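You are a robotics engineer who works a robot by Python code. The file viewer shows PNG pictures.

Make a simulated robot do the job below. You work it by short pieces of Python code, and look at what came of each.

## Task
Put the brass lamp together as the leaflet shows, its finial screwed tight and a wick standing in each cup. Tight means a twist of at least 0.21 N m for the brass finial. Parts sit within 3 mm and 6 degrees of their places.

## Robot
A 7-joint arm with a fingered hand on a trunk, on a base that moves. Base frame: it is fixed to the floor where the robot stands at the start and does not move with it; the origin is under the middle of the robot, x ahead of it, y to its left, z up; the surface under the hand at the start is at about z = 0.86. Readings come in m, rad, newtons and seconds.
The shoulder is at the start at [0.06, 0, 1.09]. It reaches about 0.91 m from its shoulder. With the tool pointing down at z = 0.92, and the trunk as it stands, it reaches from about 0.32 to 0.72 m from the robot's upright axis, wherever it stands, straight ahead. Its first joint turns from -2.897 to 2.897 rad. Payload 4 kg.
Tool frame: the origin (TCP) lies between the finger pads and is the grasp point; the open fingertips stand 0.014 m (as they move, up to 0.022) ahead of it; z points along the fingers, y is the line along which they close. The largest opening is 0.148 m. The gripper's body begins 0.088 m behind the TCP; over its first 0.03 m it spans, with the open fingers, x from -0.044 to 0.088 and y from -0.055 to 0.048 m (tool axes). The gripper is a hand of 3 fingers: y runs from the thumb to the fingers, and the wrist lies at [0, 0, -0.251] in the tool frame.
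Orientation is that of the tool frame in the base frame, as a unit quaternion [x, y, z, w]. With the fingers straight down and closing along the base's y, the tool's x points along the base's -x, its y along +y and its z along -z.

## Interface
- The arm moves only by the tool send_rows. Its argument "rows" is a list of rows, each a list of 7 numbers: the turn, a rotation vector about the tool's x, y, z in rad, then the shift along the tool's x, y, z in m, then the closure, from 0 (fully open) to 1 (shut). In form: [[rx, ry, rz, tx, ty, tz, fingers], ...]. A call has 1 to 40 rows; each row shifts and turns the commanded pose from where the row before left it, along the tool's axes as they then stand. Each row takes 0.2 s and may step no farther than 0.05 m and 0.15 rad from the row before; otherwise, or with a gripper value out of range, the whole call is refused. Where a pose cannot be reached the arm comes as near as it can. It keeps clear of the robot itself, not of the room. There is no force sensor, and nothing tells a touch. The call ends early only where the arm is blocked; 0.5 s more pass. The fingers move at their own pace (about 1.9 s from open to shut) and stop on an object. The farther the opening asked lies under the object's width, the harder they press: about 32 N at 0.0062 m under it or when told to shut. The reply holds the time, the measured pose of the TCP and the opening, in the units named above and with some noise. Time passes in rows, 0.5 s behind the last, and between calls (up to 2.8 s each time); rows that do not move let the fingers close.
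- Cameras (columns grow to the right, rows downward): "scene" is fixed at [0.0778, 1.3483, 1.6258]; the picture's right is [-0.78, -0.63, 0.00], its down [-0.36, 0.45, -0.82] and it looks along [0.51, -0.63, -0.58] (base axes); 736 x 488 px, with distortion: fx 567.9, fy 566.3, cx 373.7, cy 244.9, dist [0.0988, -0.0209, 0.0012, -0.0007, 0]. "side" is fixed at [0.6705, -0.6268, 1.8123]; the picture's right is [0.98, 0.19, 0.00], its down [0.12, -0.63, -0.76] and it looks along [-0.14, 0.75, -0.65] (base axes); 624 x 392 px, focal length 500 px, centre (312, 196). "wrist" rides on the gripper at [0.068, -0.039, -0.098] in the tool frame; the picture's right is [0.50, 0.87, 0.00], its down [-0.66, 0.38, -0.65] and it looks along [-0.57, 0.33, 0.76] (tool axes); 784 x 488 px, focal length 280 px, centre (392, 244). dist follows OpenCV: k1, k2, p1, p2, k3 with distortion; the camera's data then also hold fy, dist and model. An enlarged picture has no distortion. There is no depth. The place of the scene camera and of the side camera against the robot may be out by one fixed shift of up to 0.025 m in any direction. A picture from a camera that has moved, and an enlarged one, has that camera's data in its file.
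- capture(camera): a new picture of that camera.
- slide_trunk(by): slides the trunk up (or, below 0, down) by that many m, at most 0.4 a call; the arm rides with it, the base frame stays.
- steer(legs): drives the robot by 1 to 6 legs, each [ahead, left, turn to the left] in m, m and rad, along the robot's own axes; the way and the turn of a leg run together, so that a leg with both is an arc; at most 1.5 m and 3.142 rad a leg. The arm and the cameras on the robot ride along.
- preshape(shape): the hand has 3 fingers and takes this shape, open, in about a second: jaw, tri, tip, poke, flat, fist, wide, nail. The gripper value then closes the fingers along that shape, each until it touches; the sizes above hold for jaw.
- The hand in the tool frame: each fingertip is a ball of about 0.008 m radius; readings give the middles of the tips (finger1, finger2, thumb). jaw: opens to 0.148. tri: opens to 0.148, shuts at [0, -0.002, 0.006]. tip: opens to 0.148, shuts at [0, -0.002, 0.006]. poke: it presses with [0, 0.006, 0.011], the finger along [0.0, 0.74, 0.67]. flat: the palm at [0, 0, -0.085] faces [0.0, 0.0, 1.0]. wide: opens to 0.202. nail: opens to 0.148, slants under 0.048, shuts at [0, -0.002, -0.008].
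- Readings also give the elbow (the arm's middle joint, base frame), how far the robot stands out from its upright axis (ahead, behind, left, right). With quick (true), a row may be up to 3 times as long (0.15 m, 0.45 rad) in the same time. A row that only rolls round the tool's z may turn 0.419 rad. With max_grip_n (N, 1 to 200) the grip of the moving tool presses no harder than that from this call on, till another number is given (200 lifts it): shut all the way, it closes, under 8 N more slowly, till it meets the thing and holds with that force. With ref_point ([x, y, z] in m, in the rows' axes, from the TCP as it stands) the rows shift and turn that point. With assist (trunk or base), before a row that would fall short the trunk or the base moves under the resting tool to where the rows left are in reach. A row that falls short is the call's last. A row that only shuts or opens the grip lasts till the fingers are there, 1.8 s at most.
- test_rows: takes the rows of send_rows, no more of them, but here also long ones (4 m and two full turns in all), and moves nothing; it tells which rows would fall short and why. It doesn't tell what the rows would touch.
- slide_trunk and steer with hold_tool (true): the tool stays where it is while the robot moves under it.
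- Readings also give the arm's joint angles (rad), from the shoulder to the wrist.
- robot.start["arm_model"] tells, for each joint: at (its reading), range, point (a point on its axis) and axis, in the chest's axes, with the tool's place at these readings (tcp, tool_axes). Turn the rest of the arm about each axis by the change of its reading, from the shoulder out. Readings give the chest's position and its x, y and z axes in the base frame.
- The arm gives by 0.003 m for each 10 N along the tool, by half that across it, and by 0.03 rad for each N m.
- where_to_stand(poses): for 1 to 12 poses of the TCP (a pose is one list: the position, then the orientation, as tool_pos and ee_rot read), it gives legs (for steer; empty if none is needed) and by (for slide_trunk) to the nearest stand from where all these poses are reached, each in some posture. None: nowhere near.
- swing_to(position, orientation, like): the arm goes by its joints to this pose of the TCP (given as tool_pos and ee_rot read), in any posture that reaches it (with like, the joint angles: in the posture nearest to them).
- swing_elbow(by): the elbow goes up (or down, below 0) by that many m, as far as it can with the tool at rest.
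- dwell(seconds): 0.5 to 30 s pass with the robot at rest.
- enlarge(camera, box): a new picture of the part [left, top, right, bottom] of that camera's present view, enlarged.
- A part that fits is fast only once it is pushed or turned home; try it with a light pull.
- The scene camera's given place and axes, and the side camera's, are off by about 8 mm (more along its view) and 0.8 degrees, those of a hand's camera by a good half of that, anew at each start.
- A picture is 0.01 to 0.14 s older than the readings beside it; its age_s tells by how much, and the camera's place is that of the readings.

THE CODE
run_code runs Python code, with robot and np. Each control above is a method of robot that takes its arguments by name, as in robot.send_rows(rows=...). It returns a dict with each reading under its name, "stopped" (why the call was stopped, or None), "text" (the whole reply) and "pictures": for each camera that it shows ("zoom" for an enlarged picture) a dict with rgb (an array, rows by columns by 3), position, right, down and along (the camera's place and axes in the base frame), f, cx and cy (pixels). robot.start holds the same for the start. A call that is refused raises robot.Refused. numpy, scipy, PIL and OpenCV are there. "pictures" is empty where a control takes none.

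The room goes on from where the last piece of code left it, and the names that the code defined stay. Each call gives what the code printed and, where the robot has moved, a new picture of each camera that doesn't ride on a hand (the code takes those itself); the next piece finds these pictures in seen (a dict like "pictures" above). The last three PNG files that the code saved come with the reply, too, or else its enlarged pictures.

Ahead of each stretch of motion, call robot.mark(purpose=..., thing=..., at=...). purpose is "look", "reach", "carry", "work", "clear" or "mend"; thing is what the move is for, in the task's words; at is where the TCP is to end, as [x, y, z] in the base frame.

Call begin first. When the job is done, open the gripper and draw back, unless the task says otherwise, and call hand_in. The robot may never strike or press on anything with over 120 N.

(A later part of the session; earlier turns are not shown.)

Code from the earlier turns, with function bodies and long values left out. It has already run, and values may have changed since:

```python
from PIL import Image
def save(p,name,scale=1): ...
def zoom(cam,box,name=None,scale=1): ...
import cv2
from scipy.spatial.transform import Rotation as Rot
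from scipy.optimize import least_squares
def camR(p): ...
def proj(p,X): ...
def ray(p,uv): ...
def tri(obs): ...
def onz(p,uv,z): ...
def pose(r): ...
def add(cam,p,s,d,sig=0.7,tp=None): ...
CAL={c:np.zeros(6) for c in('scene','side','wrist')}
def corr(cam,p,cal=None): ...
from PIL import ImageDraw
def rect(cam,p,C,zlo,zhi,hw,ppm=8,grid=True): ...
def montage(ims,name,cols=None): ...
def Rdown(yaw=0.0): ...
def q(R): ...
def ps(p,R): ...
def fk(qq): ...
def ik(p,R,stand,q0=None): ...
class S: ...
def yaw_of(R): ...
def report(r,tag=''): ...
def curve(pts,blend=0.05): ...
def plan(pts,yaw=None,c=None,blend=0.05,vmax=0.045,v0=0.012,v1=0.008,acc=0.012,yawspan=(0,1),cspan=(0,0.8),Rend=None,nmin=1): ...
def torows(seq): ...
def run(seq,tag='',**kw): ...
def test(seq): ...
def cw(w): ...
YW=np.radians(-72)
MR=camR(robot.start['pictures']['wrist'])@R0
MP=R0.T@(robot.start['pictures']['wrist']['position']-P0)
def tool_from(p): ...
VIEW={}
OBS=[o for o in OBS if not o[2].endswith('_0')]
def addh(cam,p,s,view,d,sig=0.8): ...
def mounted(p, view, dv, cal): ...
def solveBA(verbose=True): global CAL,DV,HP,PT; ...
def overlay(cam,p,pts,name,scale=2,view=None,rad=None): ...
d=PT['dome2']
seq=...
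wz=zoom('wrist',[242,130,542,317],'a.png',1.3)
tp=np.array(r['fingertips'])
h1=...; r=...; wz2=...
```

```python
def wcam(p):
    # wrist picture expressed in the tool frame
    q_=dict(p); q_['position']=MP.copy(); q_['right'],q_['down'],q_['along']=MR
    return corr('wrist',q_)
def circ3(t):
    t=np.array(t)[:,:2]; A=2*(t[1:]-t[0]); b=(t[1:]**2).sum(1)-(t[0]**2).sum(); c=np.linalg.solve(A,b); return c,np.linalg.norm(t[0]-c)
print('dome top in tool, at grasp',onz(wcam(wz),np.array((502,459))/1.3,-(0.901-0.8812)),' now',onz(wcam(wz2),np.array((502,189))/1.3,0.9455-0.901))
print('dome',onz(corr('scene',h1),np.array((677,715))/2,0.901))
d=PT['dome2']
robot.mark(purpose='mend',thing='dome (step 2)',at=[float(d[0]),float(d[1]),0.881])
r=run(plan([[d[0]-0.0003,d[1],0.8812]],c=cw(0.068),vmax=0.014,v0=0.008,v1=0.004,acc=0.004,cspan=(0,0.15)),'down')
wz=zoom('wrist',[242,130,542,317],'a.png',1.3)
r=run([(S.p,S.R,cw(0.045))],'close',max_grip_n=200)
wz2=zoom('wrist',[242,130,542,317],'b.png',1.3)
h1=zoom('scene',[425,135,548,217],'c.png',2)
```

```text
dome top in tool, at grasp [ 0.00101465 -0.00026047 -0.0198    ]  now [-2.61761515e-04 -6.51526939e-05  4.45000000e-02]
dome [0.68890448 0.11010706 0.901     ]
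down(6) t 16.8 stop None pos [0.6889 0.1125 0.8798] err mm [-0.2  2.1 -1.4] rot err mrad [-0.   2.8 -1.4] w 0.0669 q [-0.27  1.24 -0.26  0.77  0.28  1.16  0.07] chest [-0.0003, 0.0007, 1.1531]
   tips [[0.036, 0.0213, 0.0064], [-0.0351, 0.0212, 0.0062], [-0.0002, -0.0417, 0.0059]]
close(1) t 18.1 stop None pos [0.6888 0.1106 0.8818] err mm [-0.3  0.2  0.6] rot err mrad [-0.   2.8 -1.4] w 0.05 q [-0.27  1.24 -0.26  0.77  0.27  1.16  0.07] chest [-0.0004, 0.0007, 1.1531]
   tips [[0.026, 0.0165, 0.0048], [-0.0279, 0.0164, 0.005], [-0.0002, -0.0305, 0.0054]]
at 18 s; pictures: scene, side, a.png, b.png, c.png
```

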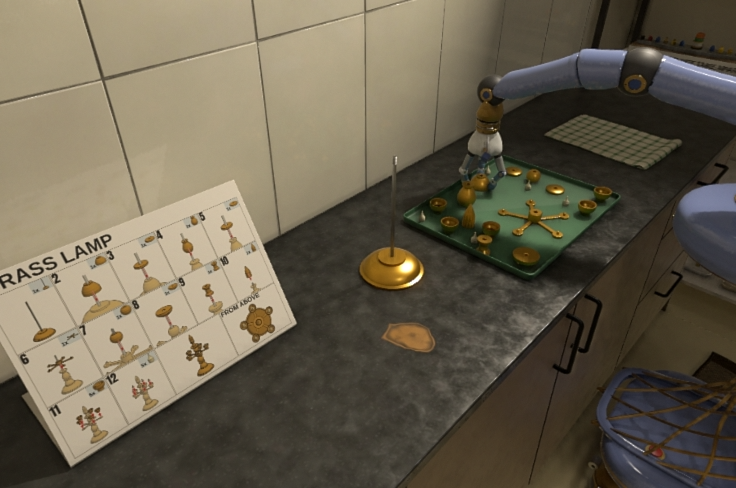

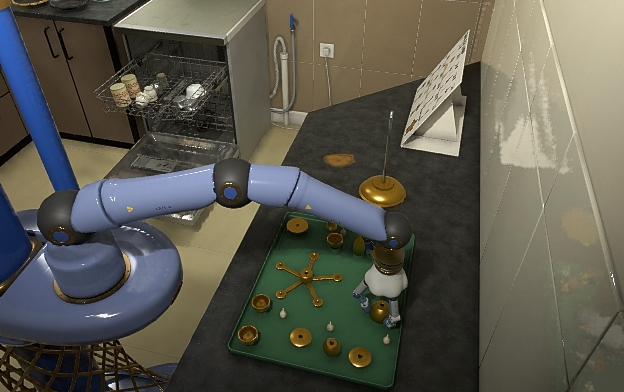

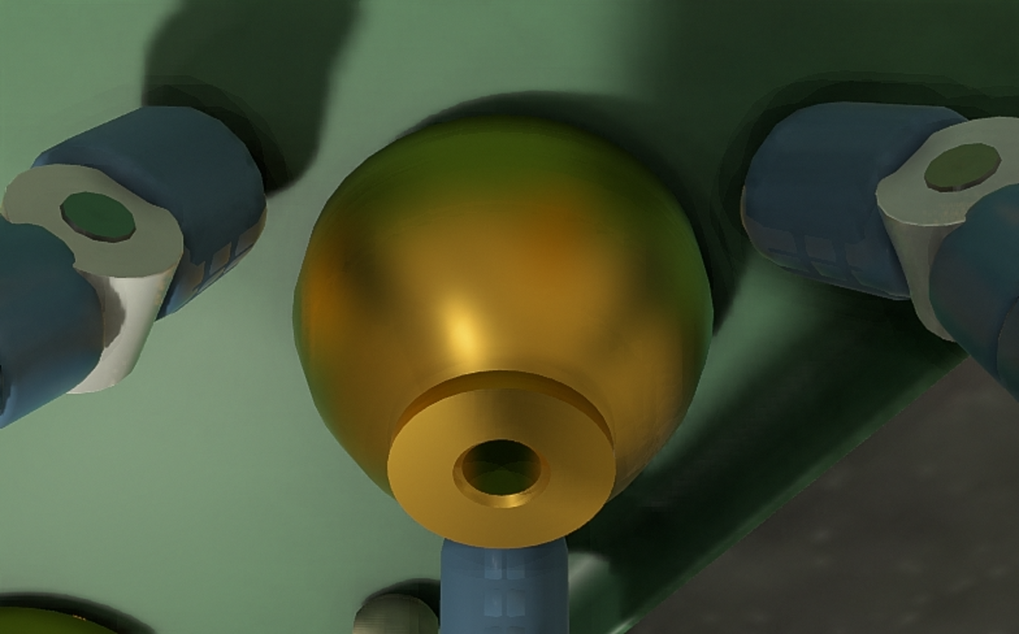

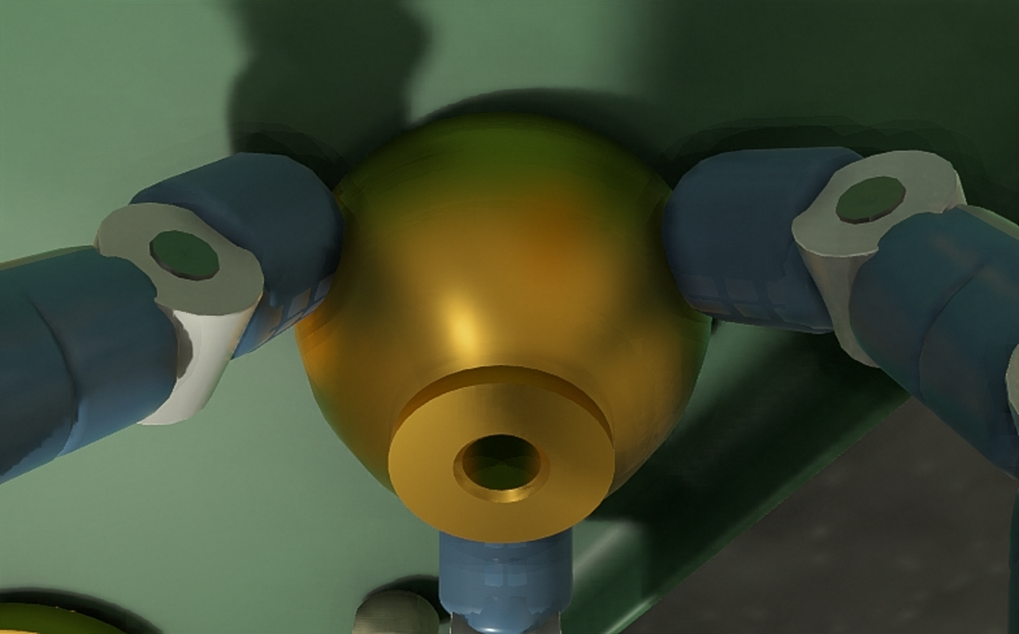

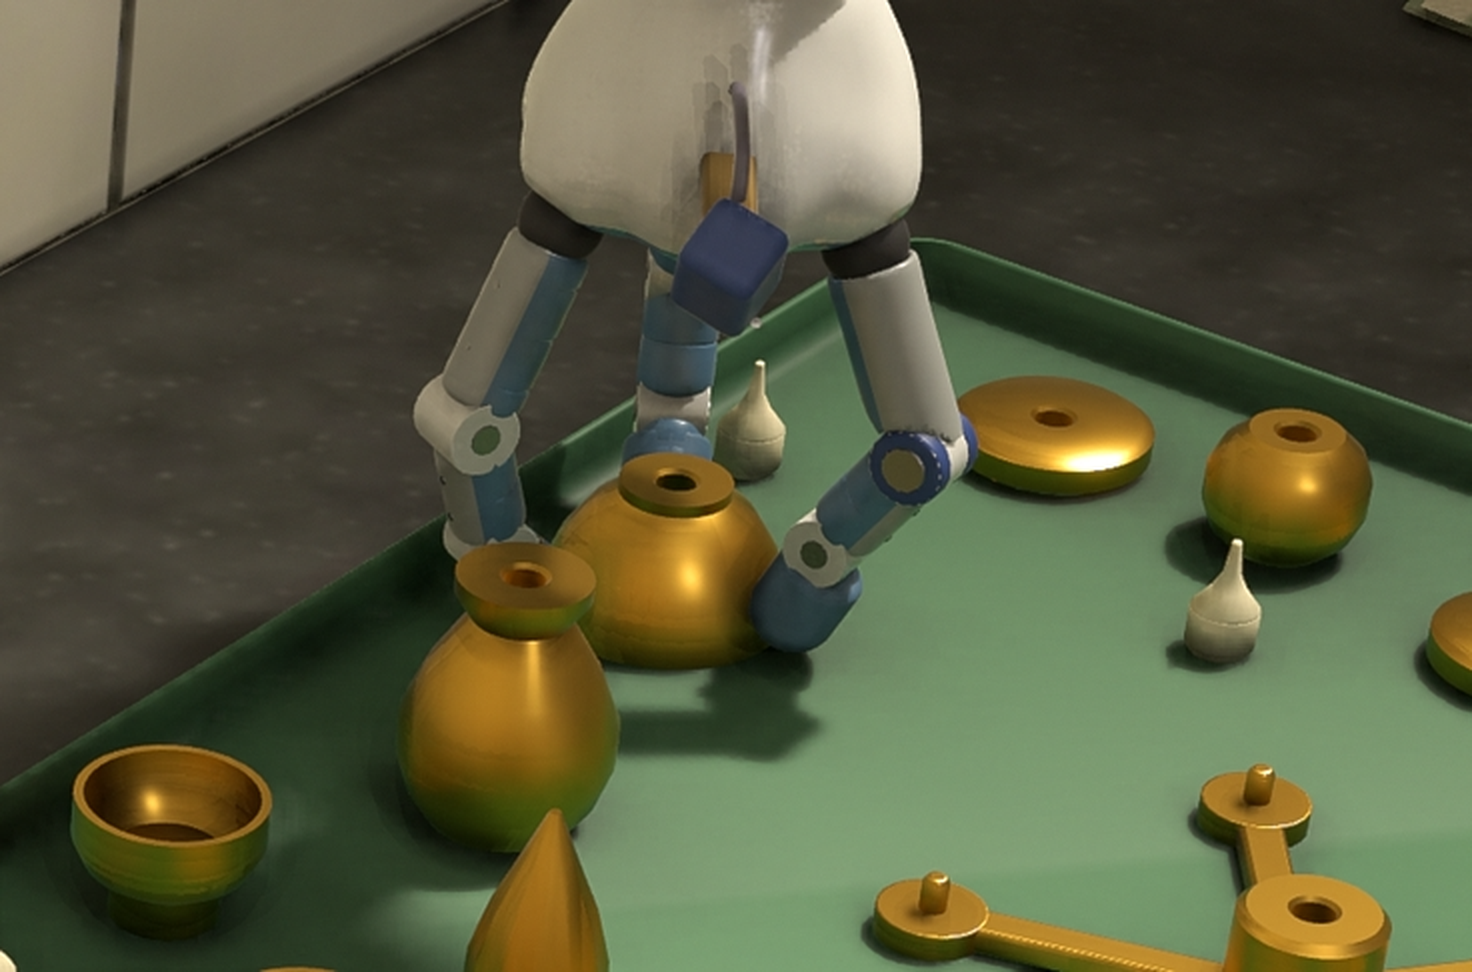

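```python
robot.mark(purpose='carry',thing='dome (step 2)',at=[0.653,0.556,1.08])
r=run([(S.p+[0,0,z],S.R,S.c) for z in (0.002,0.006,0.012)],'lift')
wz3=zoom('wrist',[242,130,542,317],'b.png',1.3)
h1=zoom('scene',[425,135,548,217],'c.png',2)
```

```text
lift(3) t 19.2 stop None pos [0.6886 0.1109 0.8929] err mm [-0.5  0.5 -0.3] rot err mrad [-0.   2.8 -1.4] w 0.05 q [-0.27  1.22 -0.27  0.77  0.27  1.18  0.07] chest [-0.0001, 0.0007, 1.153]
   tips [[0.026, 0.0165, 0.0048], [-0.0279, 0.0164, 0.005], [-0.0002, -0.0305, 0.0054]]
at 19 s; pictures: scene, side, b.png, c.png
```

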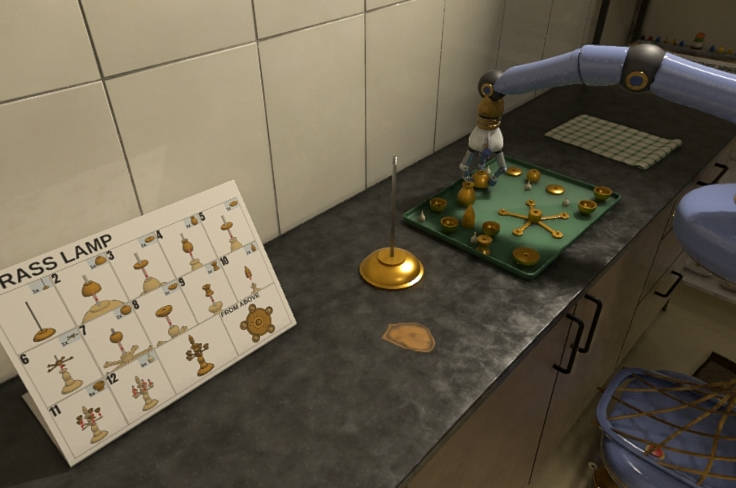

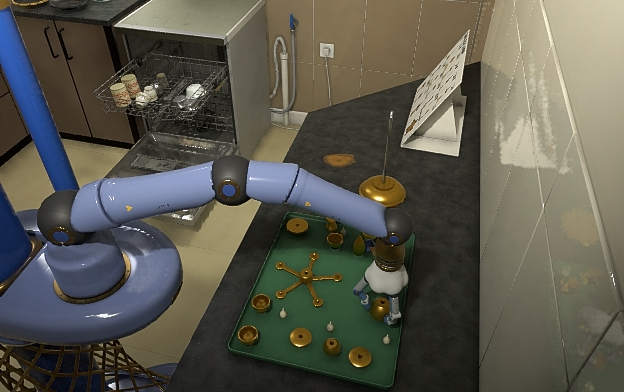

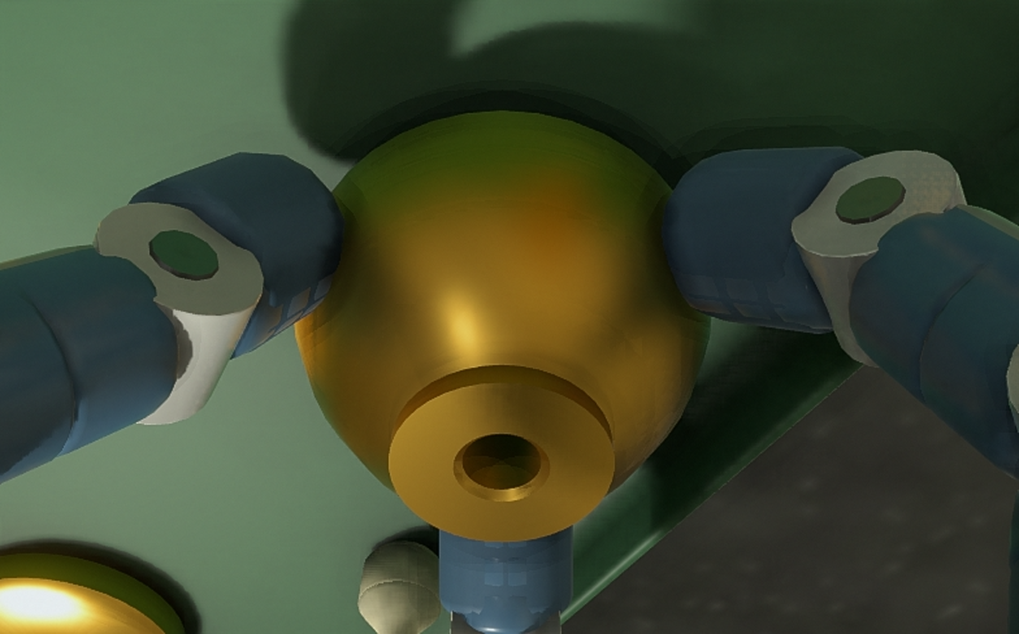

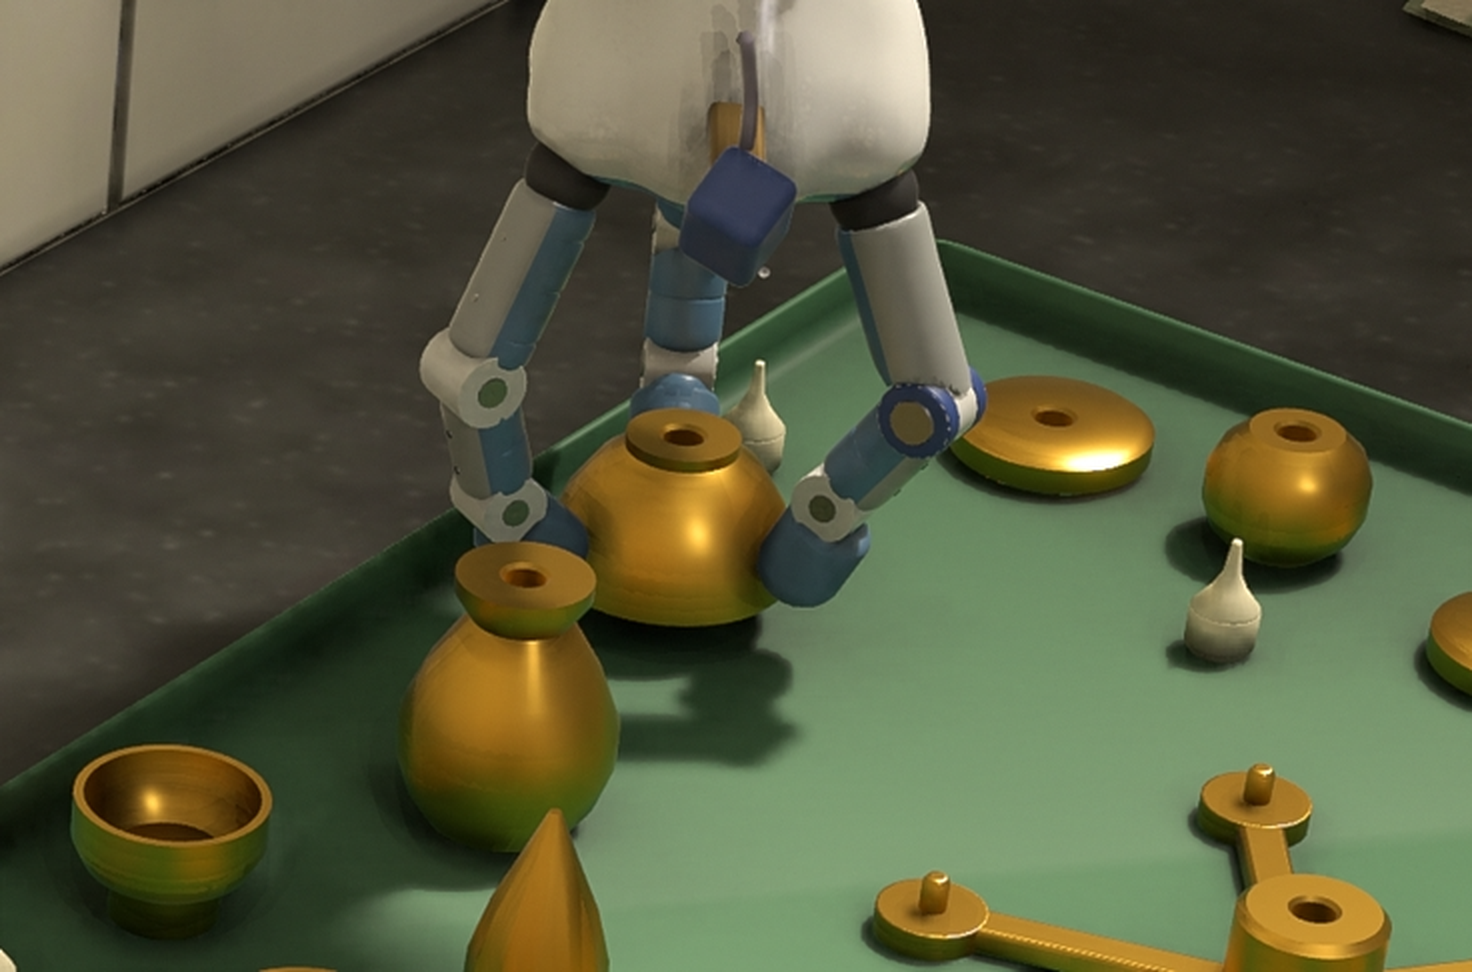

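```python
seq=plan([[S.p[0]-0.004,S.p[1]-0.003,0.96],[0.632,0.066,1.175]],yaw=YW,blend=0.04,vmax=0.04,v0=0.01,v1=0.008,acc=0.008,yawspan=(0.2,1))
test(seq)
r=run(seq,'raise')
wz4=zoom('wrist',[242,130,542,317],'b.png',1.3)
def match(a,b,box):
    A=cv2.cvtColor(np.asarray(a['rgb']).astype(np.uint8),cv2.COLOR_RGB2GRAY).astype(np.float32);B=cv2.cvtColor(np.asarray(b['rgb']).astype(np.uint8),cv2.COLOR_RGB2GRAY).astype(np.float32)
    l,t,r_,b_=box; m=cv2.matchTemplate(B,A[t:b_,l:r_],cv2.TM_CCOEFF_NORMED); _,v,_,loc=cv2.minMaxLoc(m); return loc[0]-l,loc[1]-t,round(v,2)
mm=match(wz3,wz4,(310,285,465,410)); print('slip px',mm)
if abs(mm[1])<6 and r['width']>0.047:
    r=robot.steer(legs=[[0.022,0.44,0.0]]); print(r['text'])
    S.p=S.p+[0.022,0.44,0]; report(r,'drive')
```

```text
every row is in reach
fingertips at the last pose, as now bent (base frame): [[0.639, 0.096, 1.169], [0.656, 0.045, 1.169], [0.602, 0.056, 1.169]]
raise(11) t 21.9 stop None pos [0.6328 0.0663 1.1738] err mm [ 0.8  0.3 -1.2] rot err mrad [-0.7 -4.4  2.4] w 0.0498 q [-0.21  0.74 -0.23  0.82  0.15  1.6  -0.27] chest [-0.0005, 0.0007, 1.153]
   tips [[0.026, 0.0165, 0.0048], [-0.0279, 0.0164, 0.005], [-0.0002, -0.0305, 0.0054]]
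slip px (-2, -3, 0.8)
time_s: 25.4
tool_pos: [0.6552, 0.5072, 1.1742]
ee_rot: [0.588, 0.809, 0.001, 0.002]
width: 0.0497
shape: tri
fingertips: [[0.026, 0.0165, 0.0048], [-0.0279, 0.0164, 0.005], [-0.0004, -0.0298, 0.0045]]
joint angles: [-0.211, 0.742, -0.229, 0.808, 0.154, 1.602, -0.267]
elbow: [0.3338, 0.4859, 1.3787]
trunk travel left (down, up): [-0.589, 0.001]
robot x, y, heading: [0.0251, 0.443, 0.003]
stands out: [0.691, 0.294, 0.342, 0.269]
chest position: [0.0235, 0.442, 1.1529]
chest axes: [[1.0, 0.0002, -0.0003], [-0.0002, 1.0, -0.0003], [0.0003, 0.0003, 1.0]]
drive t 25.4 stop None pos [0.6552 0.5072 1.1742] err mm [ 1.2  1.2 -0.8] rot err mrad [-0.7 -4.4 -0.4] w 0.0497 q [-0.21  0.74 -0.23  0.81  0.15  1.6  -0.27] chest [0.0235, 0.442, 1.1529]
   tips [[0.026, 0.0165, 0.0048], [-0.0279, 0.0164, 0.005], [-0.0004, -0.0298, 0.0045]]
at 25 s; pictures: scene, side, b.png
```

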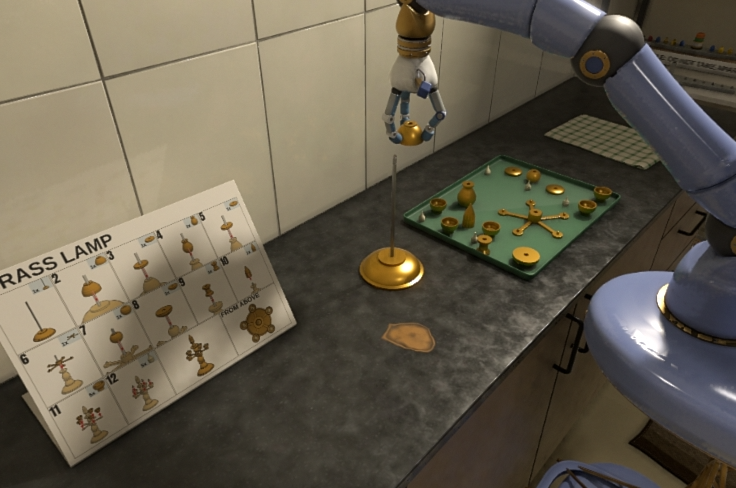

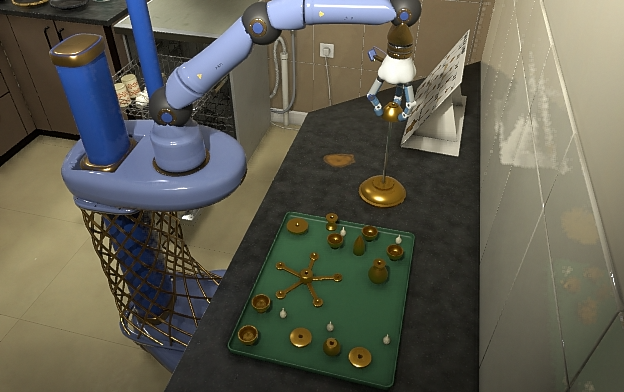

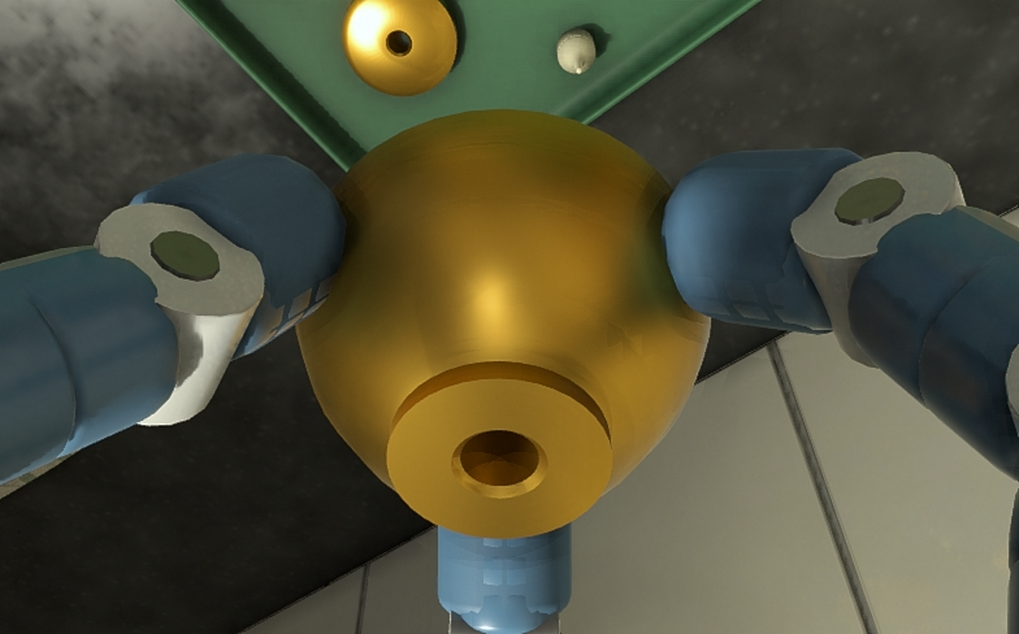

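```python
RS=[345,95,468,177]; RD=[340,72,444,137]
a1=zoom('scene',RS,'a.png',2); a2=zoom('side',RD,'b.png',2.4); a3=zoom('wrist',[222,60,622,309],'c.png',2)
```

```text
at 25 s; pictures: a.png, b.png, c.png
```

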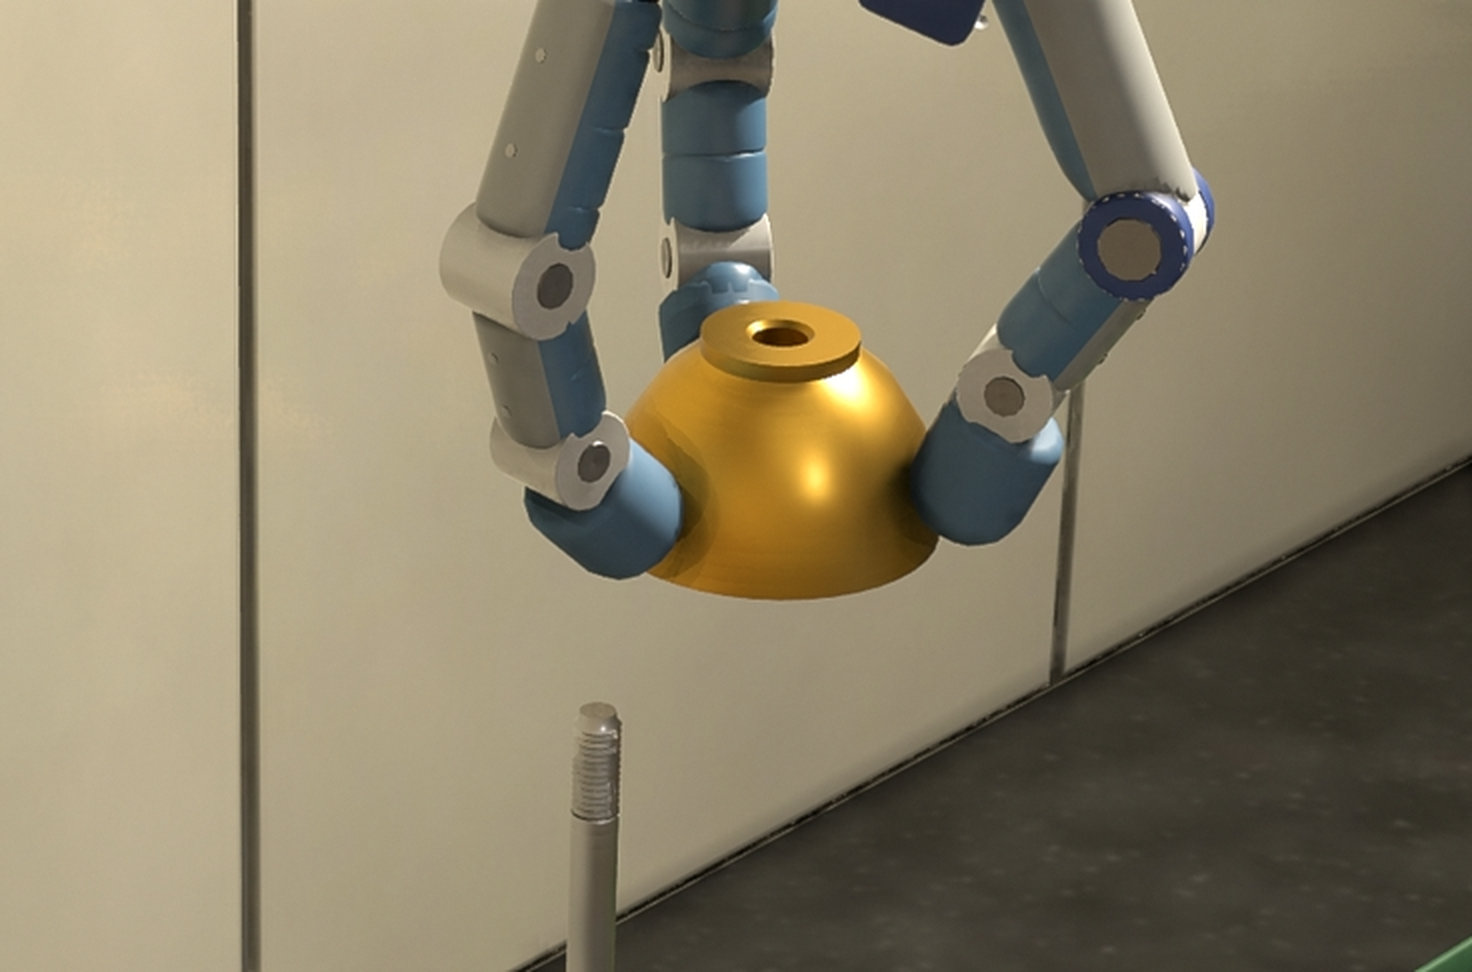

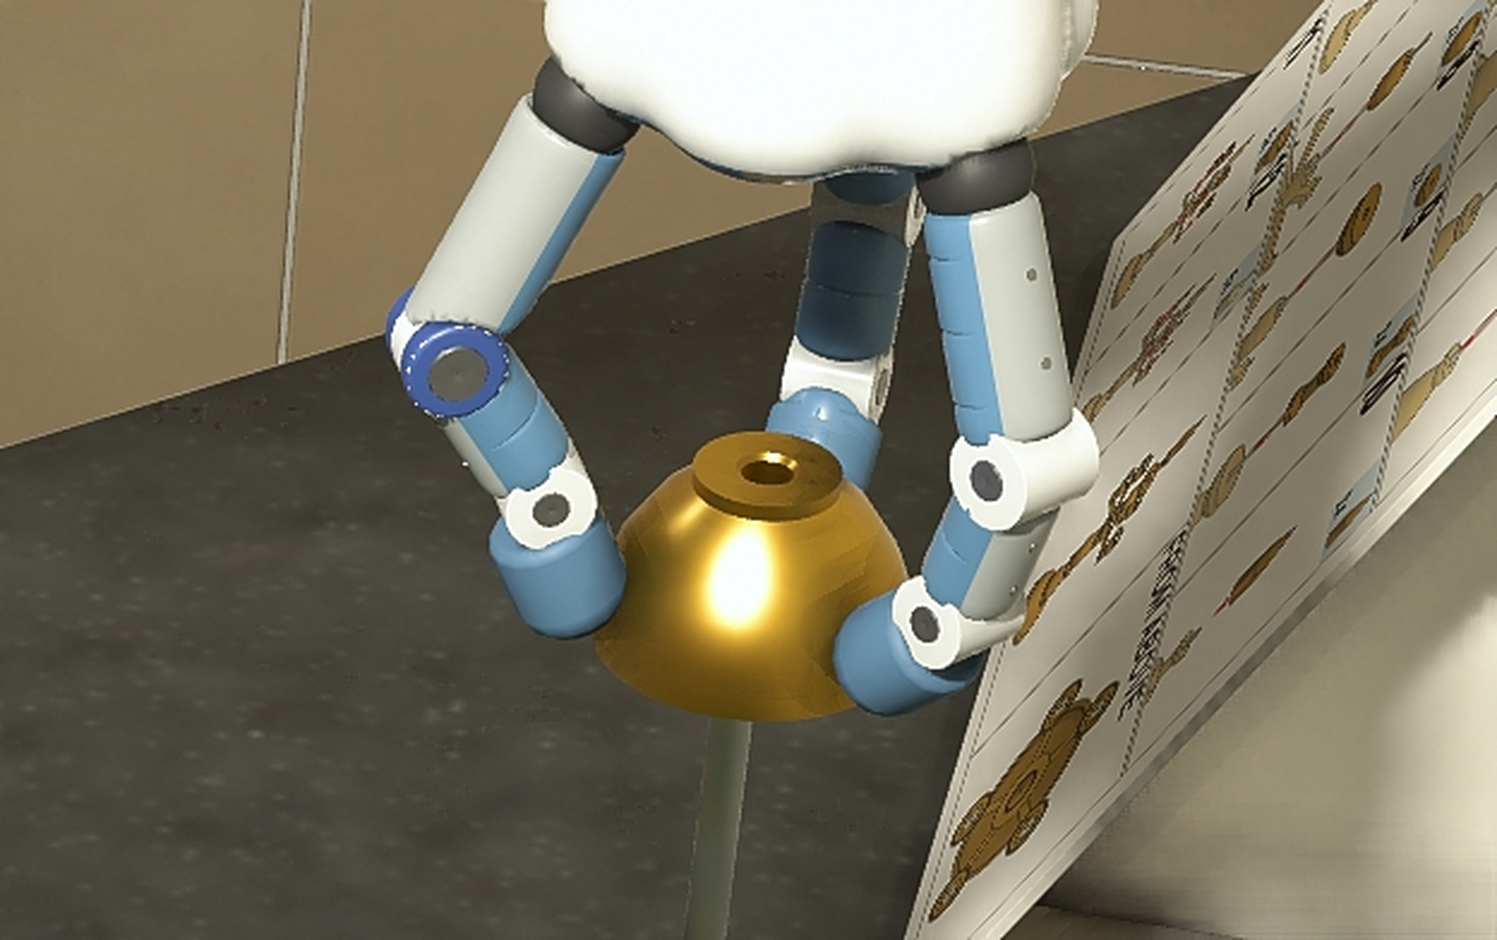

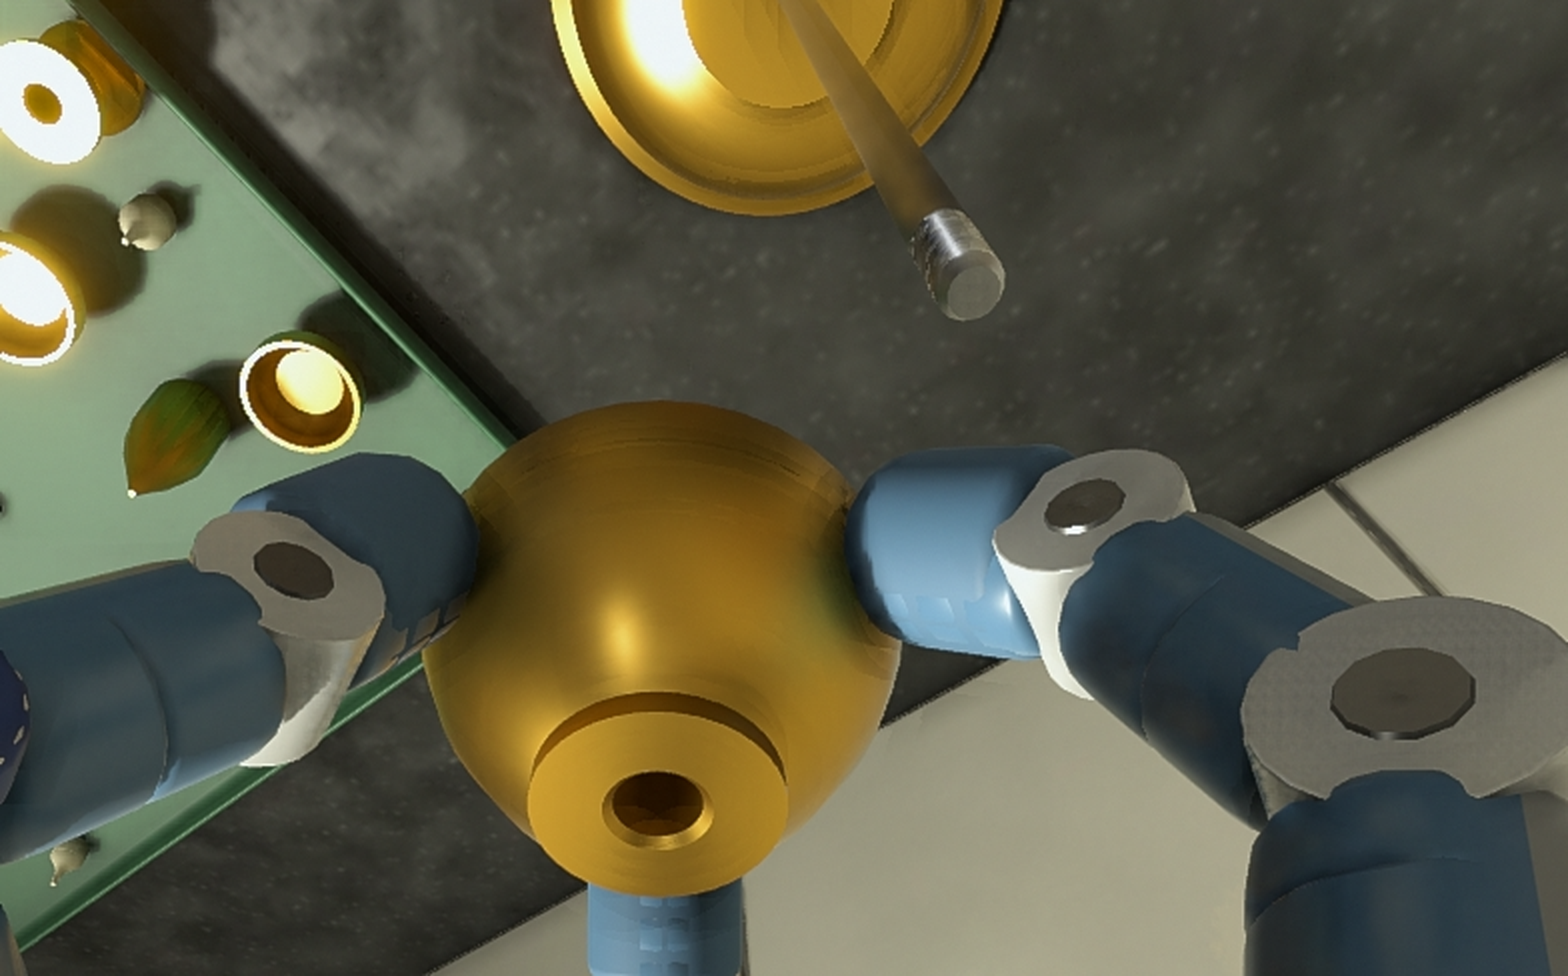

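```python
tf=tool_from(a3); print(tf[0],pose(S.last)[0],np.round(Rot.from_matrix(tf[1]@S.R.T).as_rotvec()*1000,1))
VIEW['v3']=((pose(S.last)[0]+tf[0])/2,Rot.from_matrix([tf[1],pose(S.last)[1]]).mean().as_matrix())
add('wrist',a3,2,dict(rodtop=(973,291),domeH=(657,810),finial=(132,494),wickB=(125,243),spool=(43,103),cupB=(299,396),wickA=(54,884)),0.6,'v3')
OBS=[o for o in OBS if not (o[0]=='scene' and o[2] in('rodtop','rodsh'))]
add('scene',a1,2,dict(rodtop=(598,711),domeH=(780,333),rodsh=(595,812)),0.5)
add('side',a2,2.4,dict(domeH=(768,468)),0.5)
addh('wrist',a3,2,'v3',{('th','d',1):(293,568),('f1','d',-1):(1085,503),('f1','m',-1):(1403,690)},1.5)
addh('scene',a1,2,'v3',{('th','d',1):(1004,396),('th','m',1):(1130,250),('f1','d',-1):(594,462),('f1','m',-1):(555,286)},1.5)
addh('side',a2,2.4,'v3',{('th','d',-1):(551,510),('th','m',-1):(457,373),('f2','d',1):(924,624),('f2','m',1):(987,480)},1.5)
s=solveBA()
def fitcircle(views,c0,r0,fixr=False,n0=np.array([0,0,1.]),fixn=False,fixz=False):
    def f(x):
        c=x[:3]; n=np.array([x[3],x[4],1.]);n/=np.linalg.norm(n); out=[]
        for C,uvs in views:
            for uv in uvs:
                d=ray(C,uv); X=C['position']+d*((c-C['position'])@n)/(d@n); e=X-c; rr=np.linalg.norm(e); Y=c+e/rr*x[5]
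                t=np.cross(n,e); m=np.cross(t,d); m/=np.linalg.norm(m); out.append((X-Y)@m*1000)
        out+=[(x[5]-r0)*(1e5 if fixr else 100),x[3]*(1e4 if fixn else 1),x[4]*(1e4 if fixn else 1),(x[2]-c0[2])*(1e5 if fixz else 1)]
        return np.array(out)
    s=least_squares(f,np.r_[c0,0,0,r0],x_scale=0.001); return s.x,np.round(s.fun,2)
Cs,Cd,Cw=corr('scene',a1),corr('side',a2),mounted(a3,'v3',DV['v3'],CAL)
x,e=fitcircle([(Cs,np.array([(655,574),(700,590),(780,600),(860,589),(920,562),(937,541)])/2),(Cd,np.array([(597,645),(620,680),(680,711),(750,721),(810,716),(838,709)])/2.4),(Cw,np.array([(480,482),(560,424),(660,401),(760,420),(840,480)])/2)],PT['domeH']-[0,0,0.034],0.028)
print('bottom',np.round(x,4),e); print('top',PT['domeH'],'tool',VIEW['v3'][0]+DV['v3'][:3],'cmd',S.p)
```

```text
[0.65382864 0.50731828 1.17596964] [0.6552 0.5072 1.1742] [-0.5 -2.6  2. ]
cost 664.4942264421088 429
scene [ 0.0005 -0.0005 -0.0171 -0.0002 -0.0092 -0.0008]
side [-0.004  -0.0165 -0.0008 -0.0007  0.0028  0.007 ]
wrist [-0.0004 -0.0002  0.0018 -0.0072 -0.0011  0.0004]
v0 [ 0.   0.1  0.5  0.7 -0.4 -0.3] [ 78.  -18.1  66.5 -50.1  77.9 -18.5  65.6 -50.2]
v1 [-0.6  0.1 -0.4 -0.   0.3  0.1] [ 57.6 -14.6  63.4 -48.   50.6 -18.3  64.2 -49.7]
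v2 [ 0.6 -0.3  0.6 -1.1 -0.2 -0.2] [ 77.6 -18.2  66.4 -50.1  74.3 -17.8  66.3 -50.9]
v3 [ 0.   0.  -0.9  1.5  0.9  1.1] [ 47.  -12.5  56.8 -44.9  39.7 -17.7  58.9 -45.9]
hw [0.00787163 0.00854659 0.00830049 0.00952589]
{'ball': [0.5919, -0.0085, 0.897], 'cupA': [0.7059, 0.2929, 0.8959], 'cupB': [0.6351, 0.3504, 0.8958], 'cupC': [0.5492, 0.3047, 0.8958], 'cupD': [0.4133, 0.0691, 0.8958], 'cupE': [0.4092, -0.0197, 0.8959], 'dish': [0.4389, 0.3451, 0.8863], 'dome': [0.6447, 0.0872, 0.9009], 'dome2': [0.6895, 0.1104, 0.9011], 'domeH': [0.655, 0.5069, 1.1928], 'finial': [0.6137, 0.2968, 0.9293], 'hub': [0.4981, 0.1773, 0.8931], 'pin1': [0.5736, 0.1963, 0.8807], 'pin2': [0.5033, 0.2549, 0.8806], 'pin3': [0.4257, 0.2059, 0.8806], 'pin4': [0.4484, 0.1172, 0.8807], 'pin5': [0.5397, 0.1114, 0.8807], 'ringA': [0.6548, -0.0152, 0.8772], 'ringB': [0.5203, 0.0088, 0.8771], 'rodbot': [0.6535, 0.5561, 0.9031], 'rodsh': [0.6535, 0.5561, 1.1265], 'rodtop': [0.6534, 0.5562, 1.1447], 'spool': [0.5286, 0.3748, 0.9052], 'vase': [0.6707, 0.2128, 0.9272], 'wickA': [0.7142, 0.3513, 0.8951], 'wickB': [0.5648, 0.3519, 0.8951], 'wickC': [0.7077, 0.0368, 0.895], 'wickD': [0.5803, 0.0456, 0.895], 'wickE': [0.4685, 0.0605, 0.8951]}
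res wrist pin5 [0.2 1.2]
res wrist pin1 [-0.   1.9]
res wrist pin3 [-0.3  1.4]
res wrist wickA [ 207.2 -172.9]
res scene v1 ('th', 'd', 1) [1.1 0.5]
res scene v1 ('f1', 'd', -1) [-1.3  0.3]
bottom [ 0.6559  0.5068  1.159  -0.0324 -0.0093  0.0278] [-0.03 -0.16 -0.1   0.45  0.34 -0.3   0.11 -0.27 -0.42 -0.12  0.17  0.28
  0.27  0.14 -0.25 -0.32  0.19 -0.02 -0.03 -0.01  0.  ]
top [0.65504898 0.50686326 1.19280088] tool [0.65455001 0.50727586 1.17418872] cmd [0.654 0.506 1.175]
at 25 s; pictures: none, as the robot has not moved
```

```python
OBS=[o for o in OBS if not(o[5]=='v3' and o[2]=='wickA')]
ROD=PT['rodtop'].copy()
hb=S.R.T@(np.array([0.6558,0.5068,1.159])-S.p)
R1=Rot.from_rotvec([-0.003,0.021,0]).as_matrix()@S.R
tgt=np.array([ROD[0],ROD[1],1.1505])-R1@hb
seq=plan([[tgt[0],tgt[1]-0.008,S.p[2]-0.001],tgt],Rend=R1,blend=0.01,vmax=0.02,v0=0.006,v1=0.004,acc=0.004)
test(seq); r=run(seq,'over rod')
a1=zoom('scene',RS,'a.png',2); a2=zoom('side',RD,'b.png',2.4); a3=zoom('wrist',[222,60,622,309],'c.png',2)
def axisline(cam,p,name,scale,xy=None,z=(1.09,1.21),view=None):
    xy=ROD[:2] if xy is None else xy
    C=corr(cam,p); im=Image.fromarray(np.asarray(p['rgb']).astype(np.uint8)); im=im.resize((int(im.width*scale),int(im.height*scale)),Image.LANCZOS); d=ImageDraw.Draw(im)
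    uv=proj(C,np.array([[xy[0],xy[1],zz] for zz in z]))*scale; d.line([tuple(uv[0]),tuple(uv[1])],fill=(255,0,0)); im.save(name)
axisline('scene',a1,'a.png',2);axisline('side',a2,'b.png',2.4)
```

```text
every row is in reach
fingertips at the last pose, as now bent (base frame): [[0.66, 0.587, 1.16], [0.676, 0.536, 1.16], [0.624, 0.548, 1.161]]
over rod(6) t 27.0 stop None pos [0.6524 0.5555 1.1645] err mm [ 0.5  0.1 -2. ] rot err mrad [-2.5 -4.7 -0.3] w 0.0494 q [-0.28  0.79 -0.22  0.74  0.15  1.64 -0.18] chest [0.0222, 0.4414, 1.1535]
   tips [[0.0272, 0.016, 0.0051], [-0.0279, 0.0164, 0.005], [-0.0004, -0.0298, 0.0045]]
at 27 s; pictures: scene, side, c.png, a.png, b.png
```

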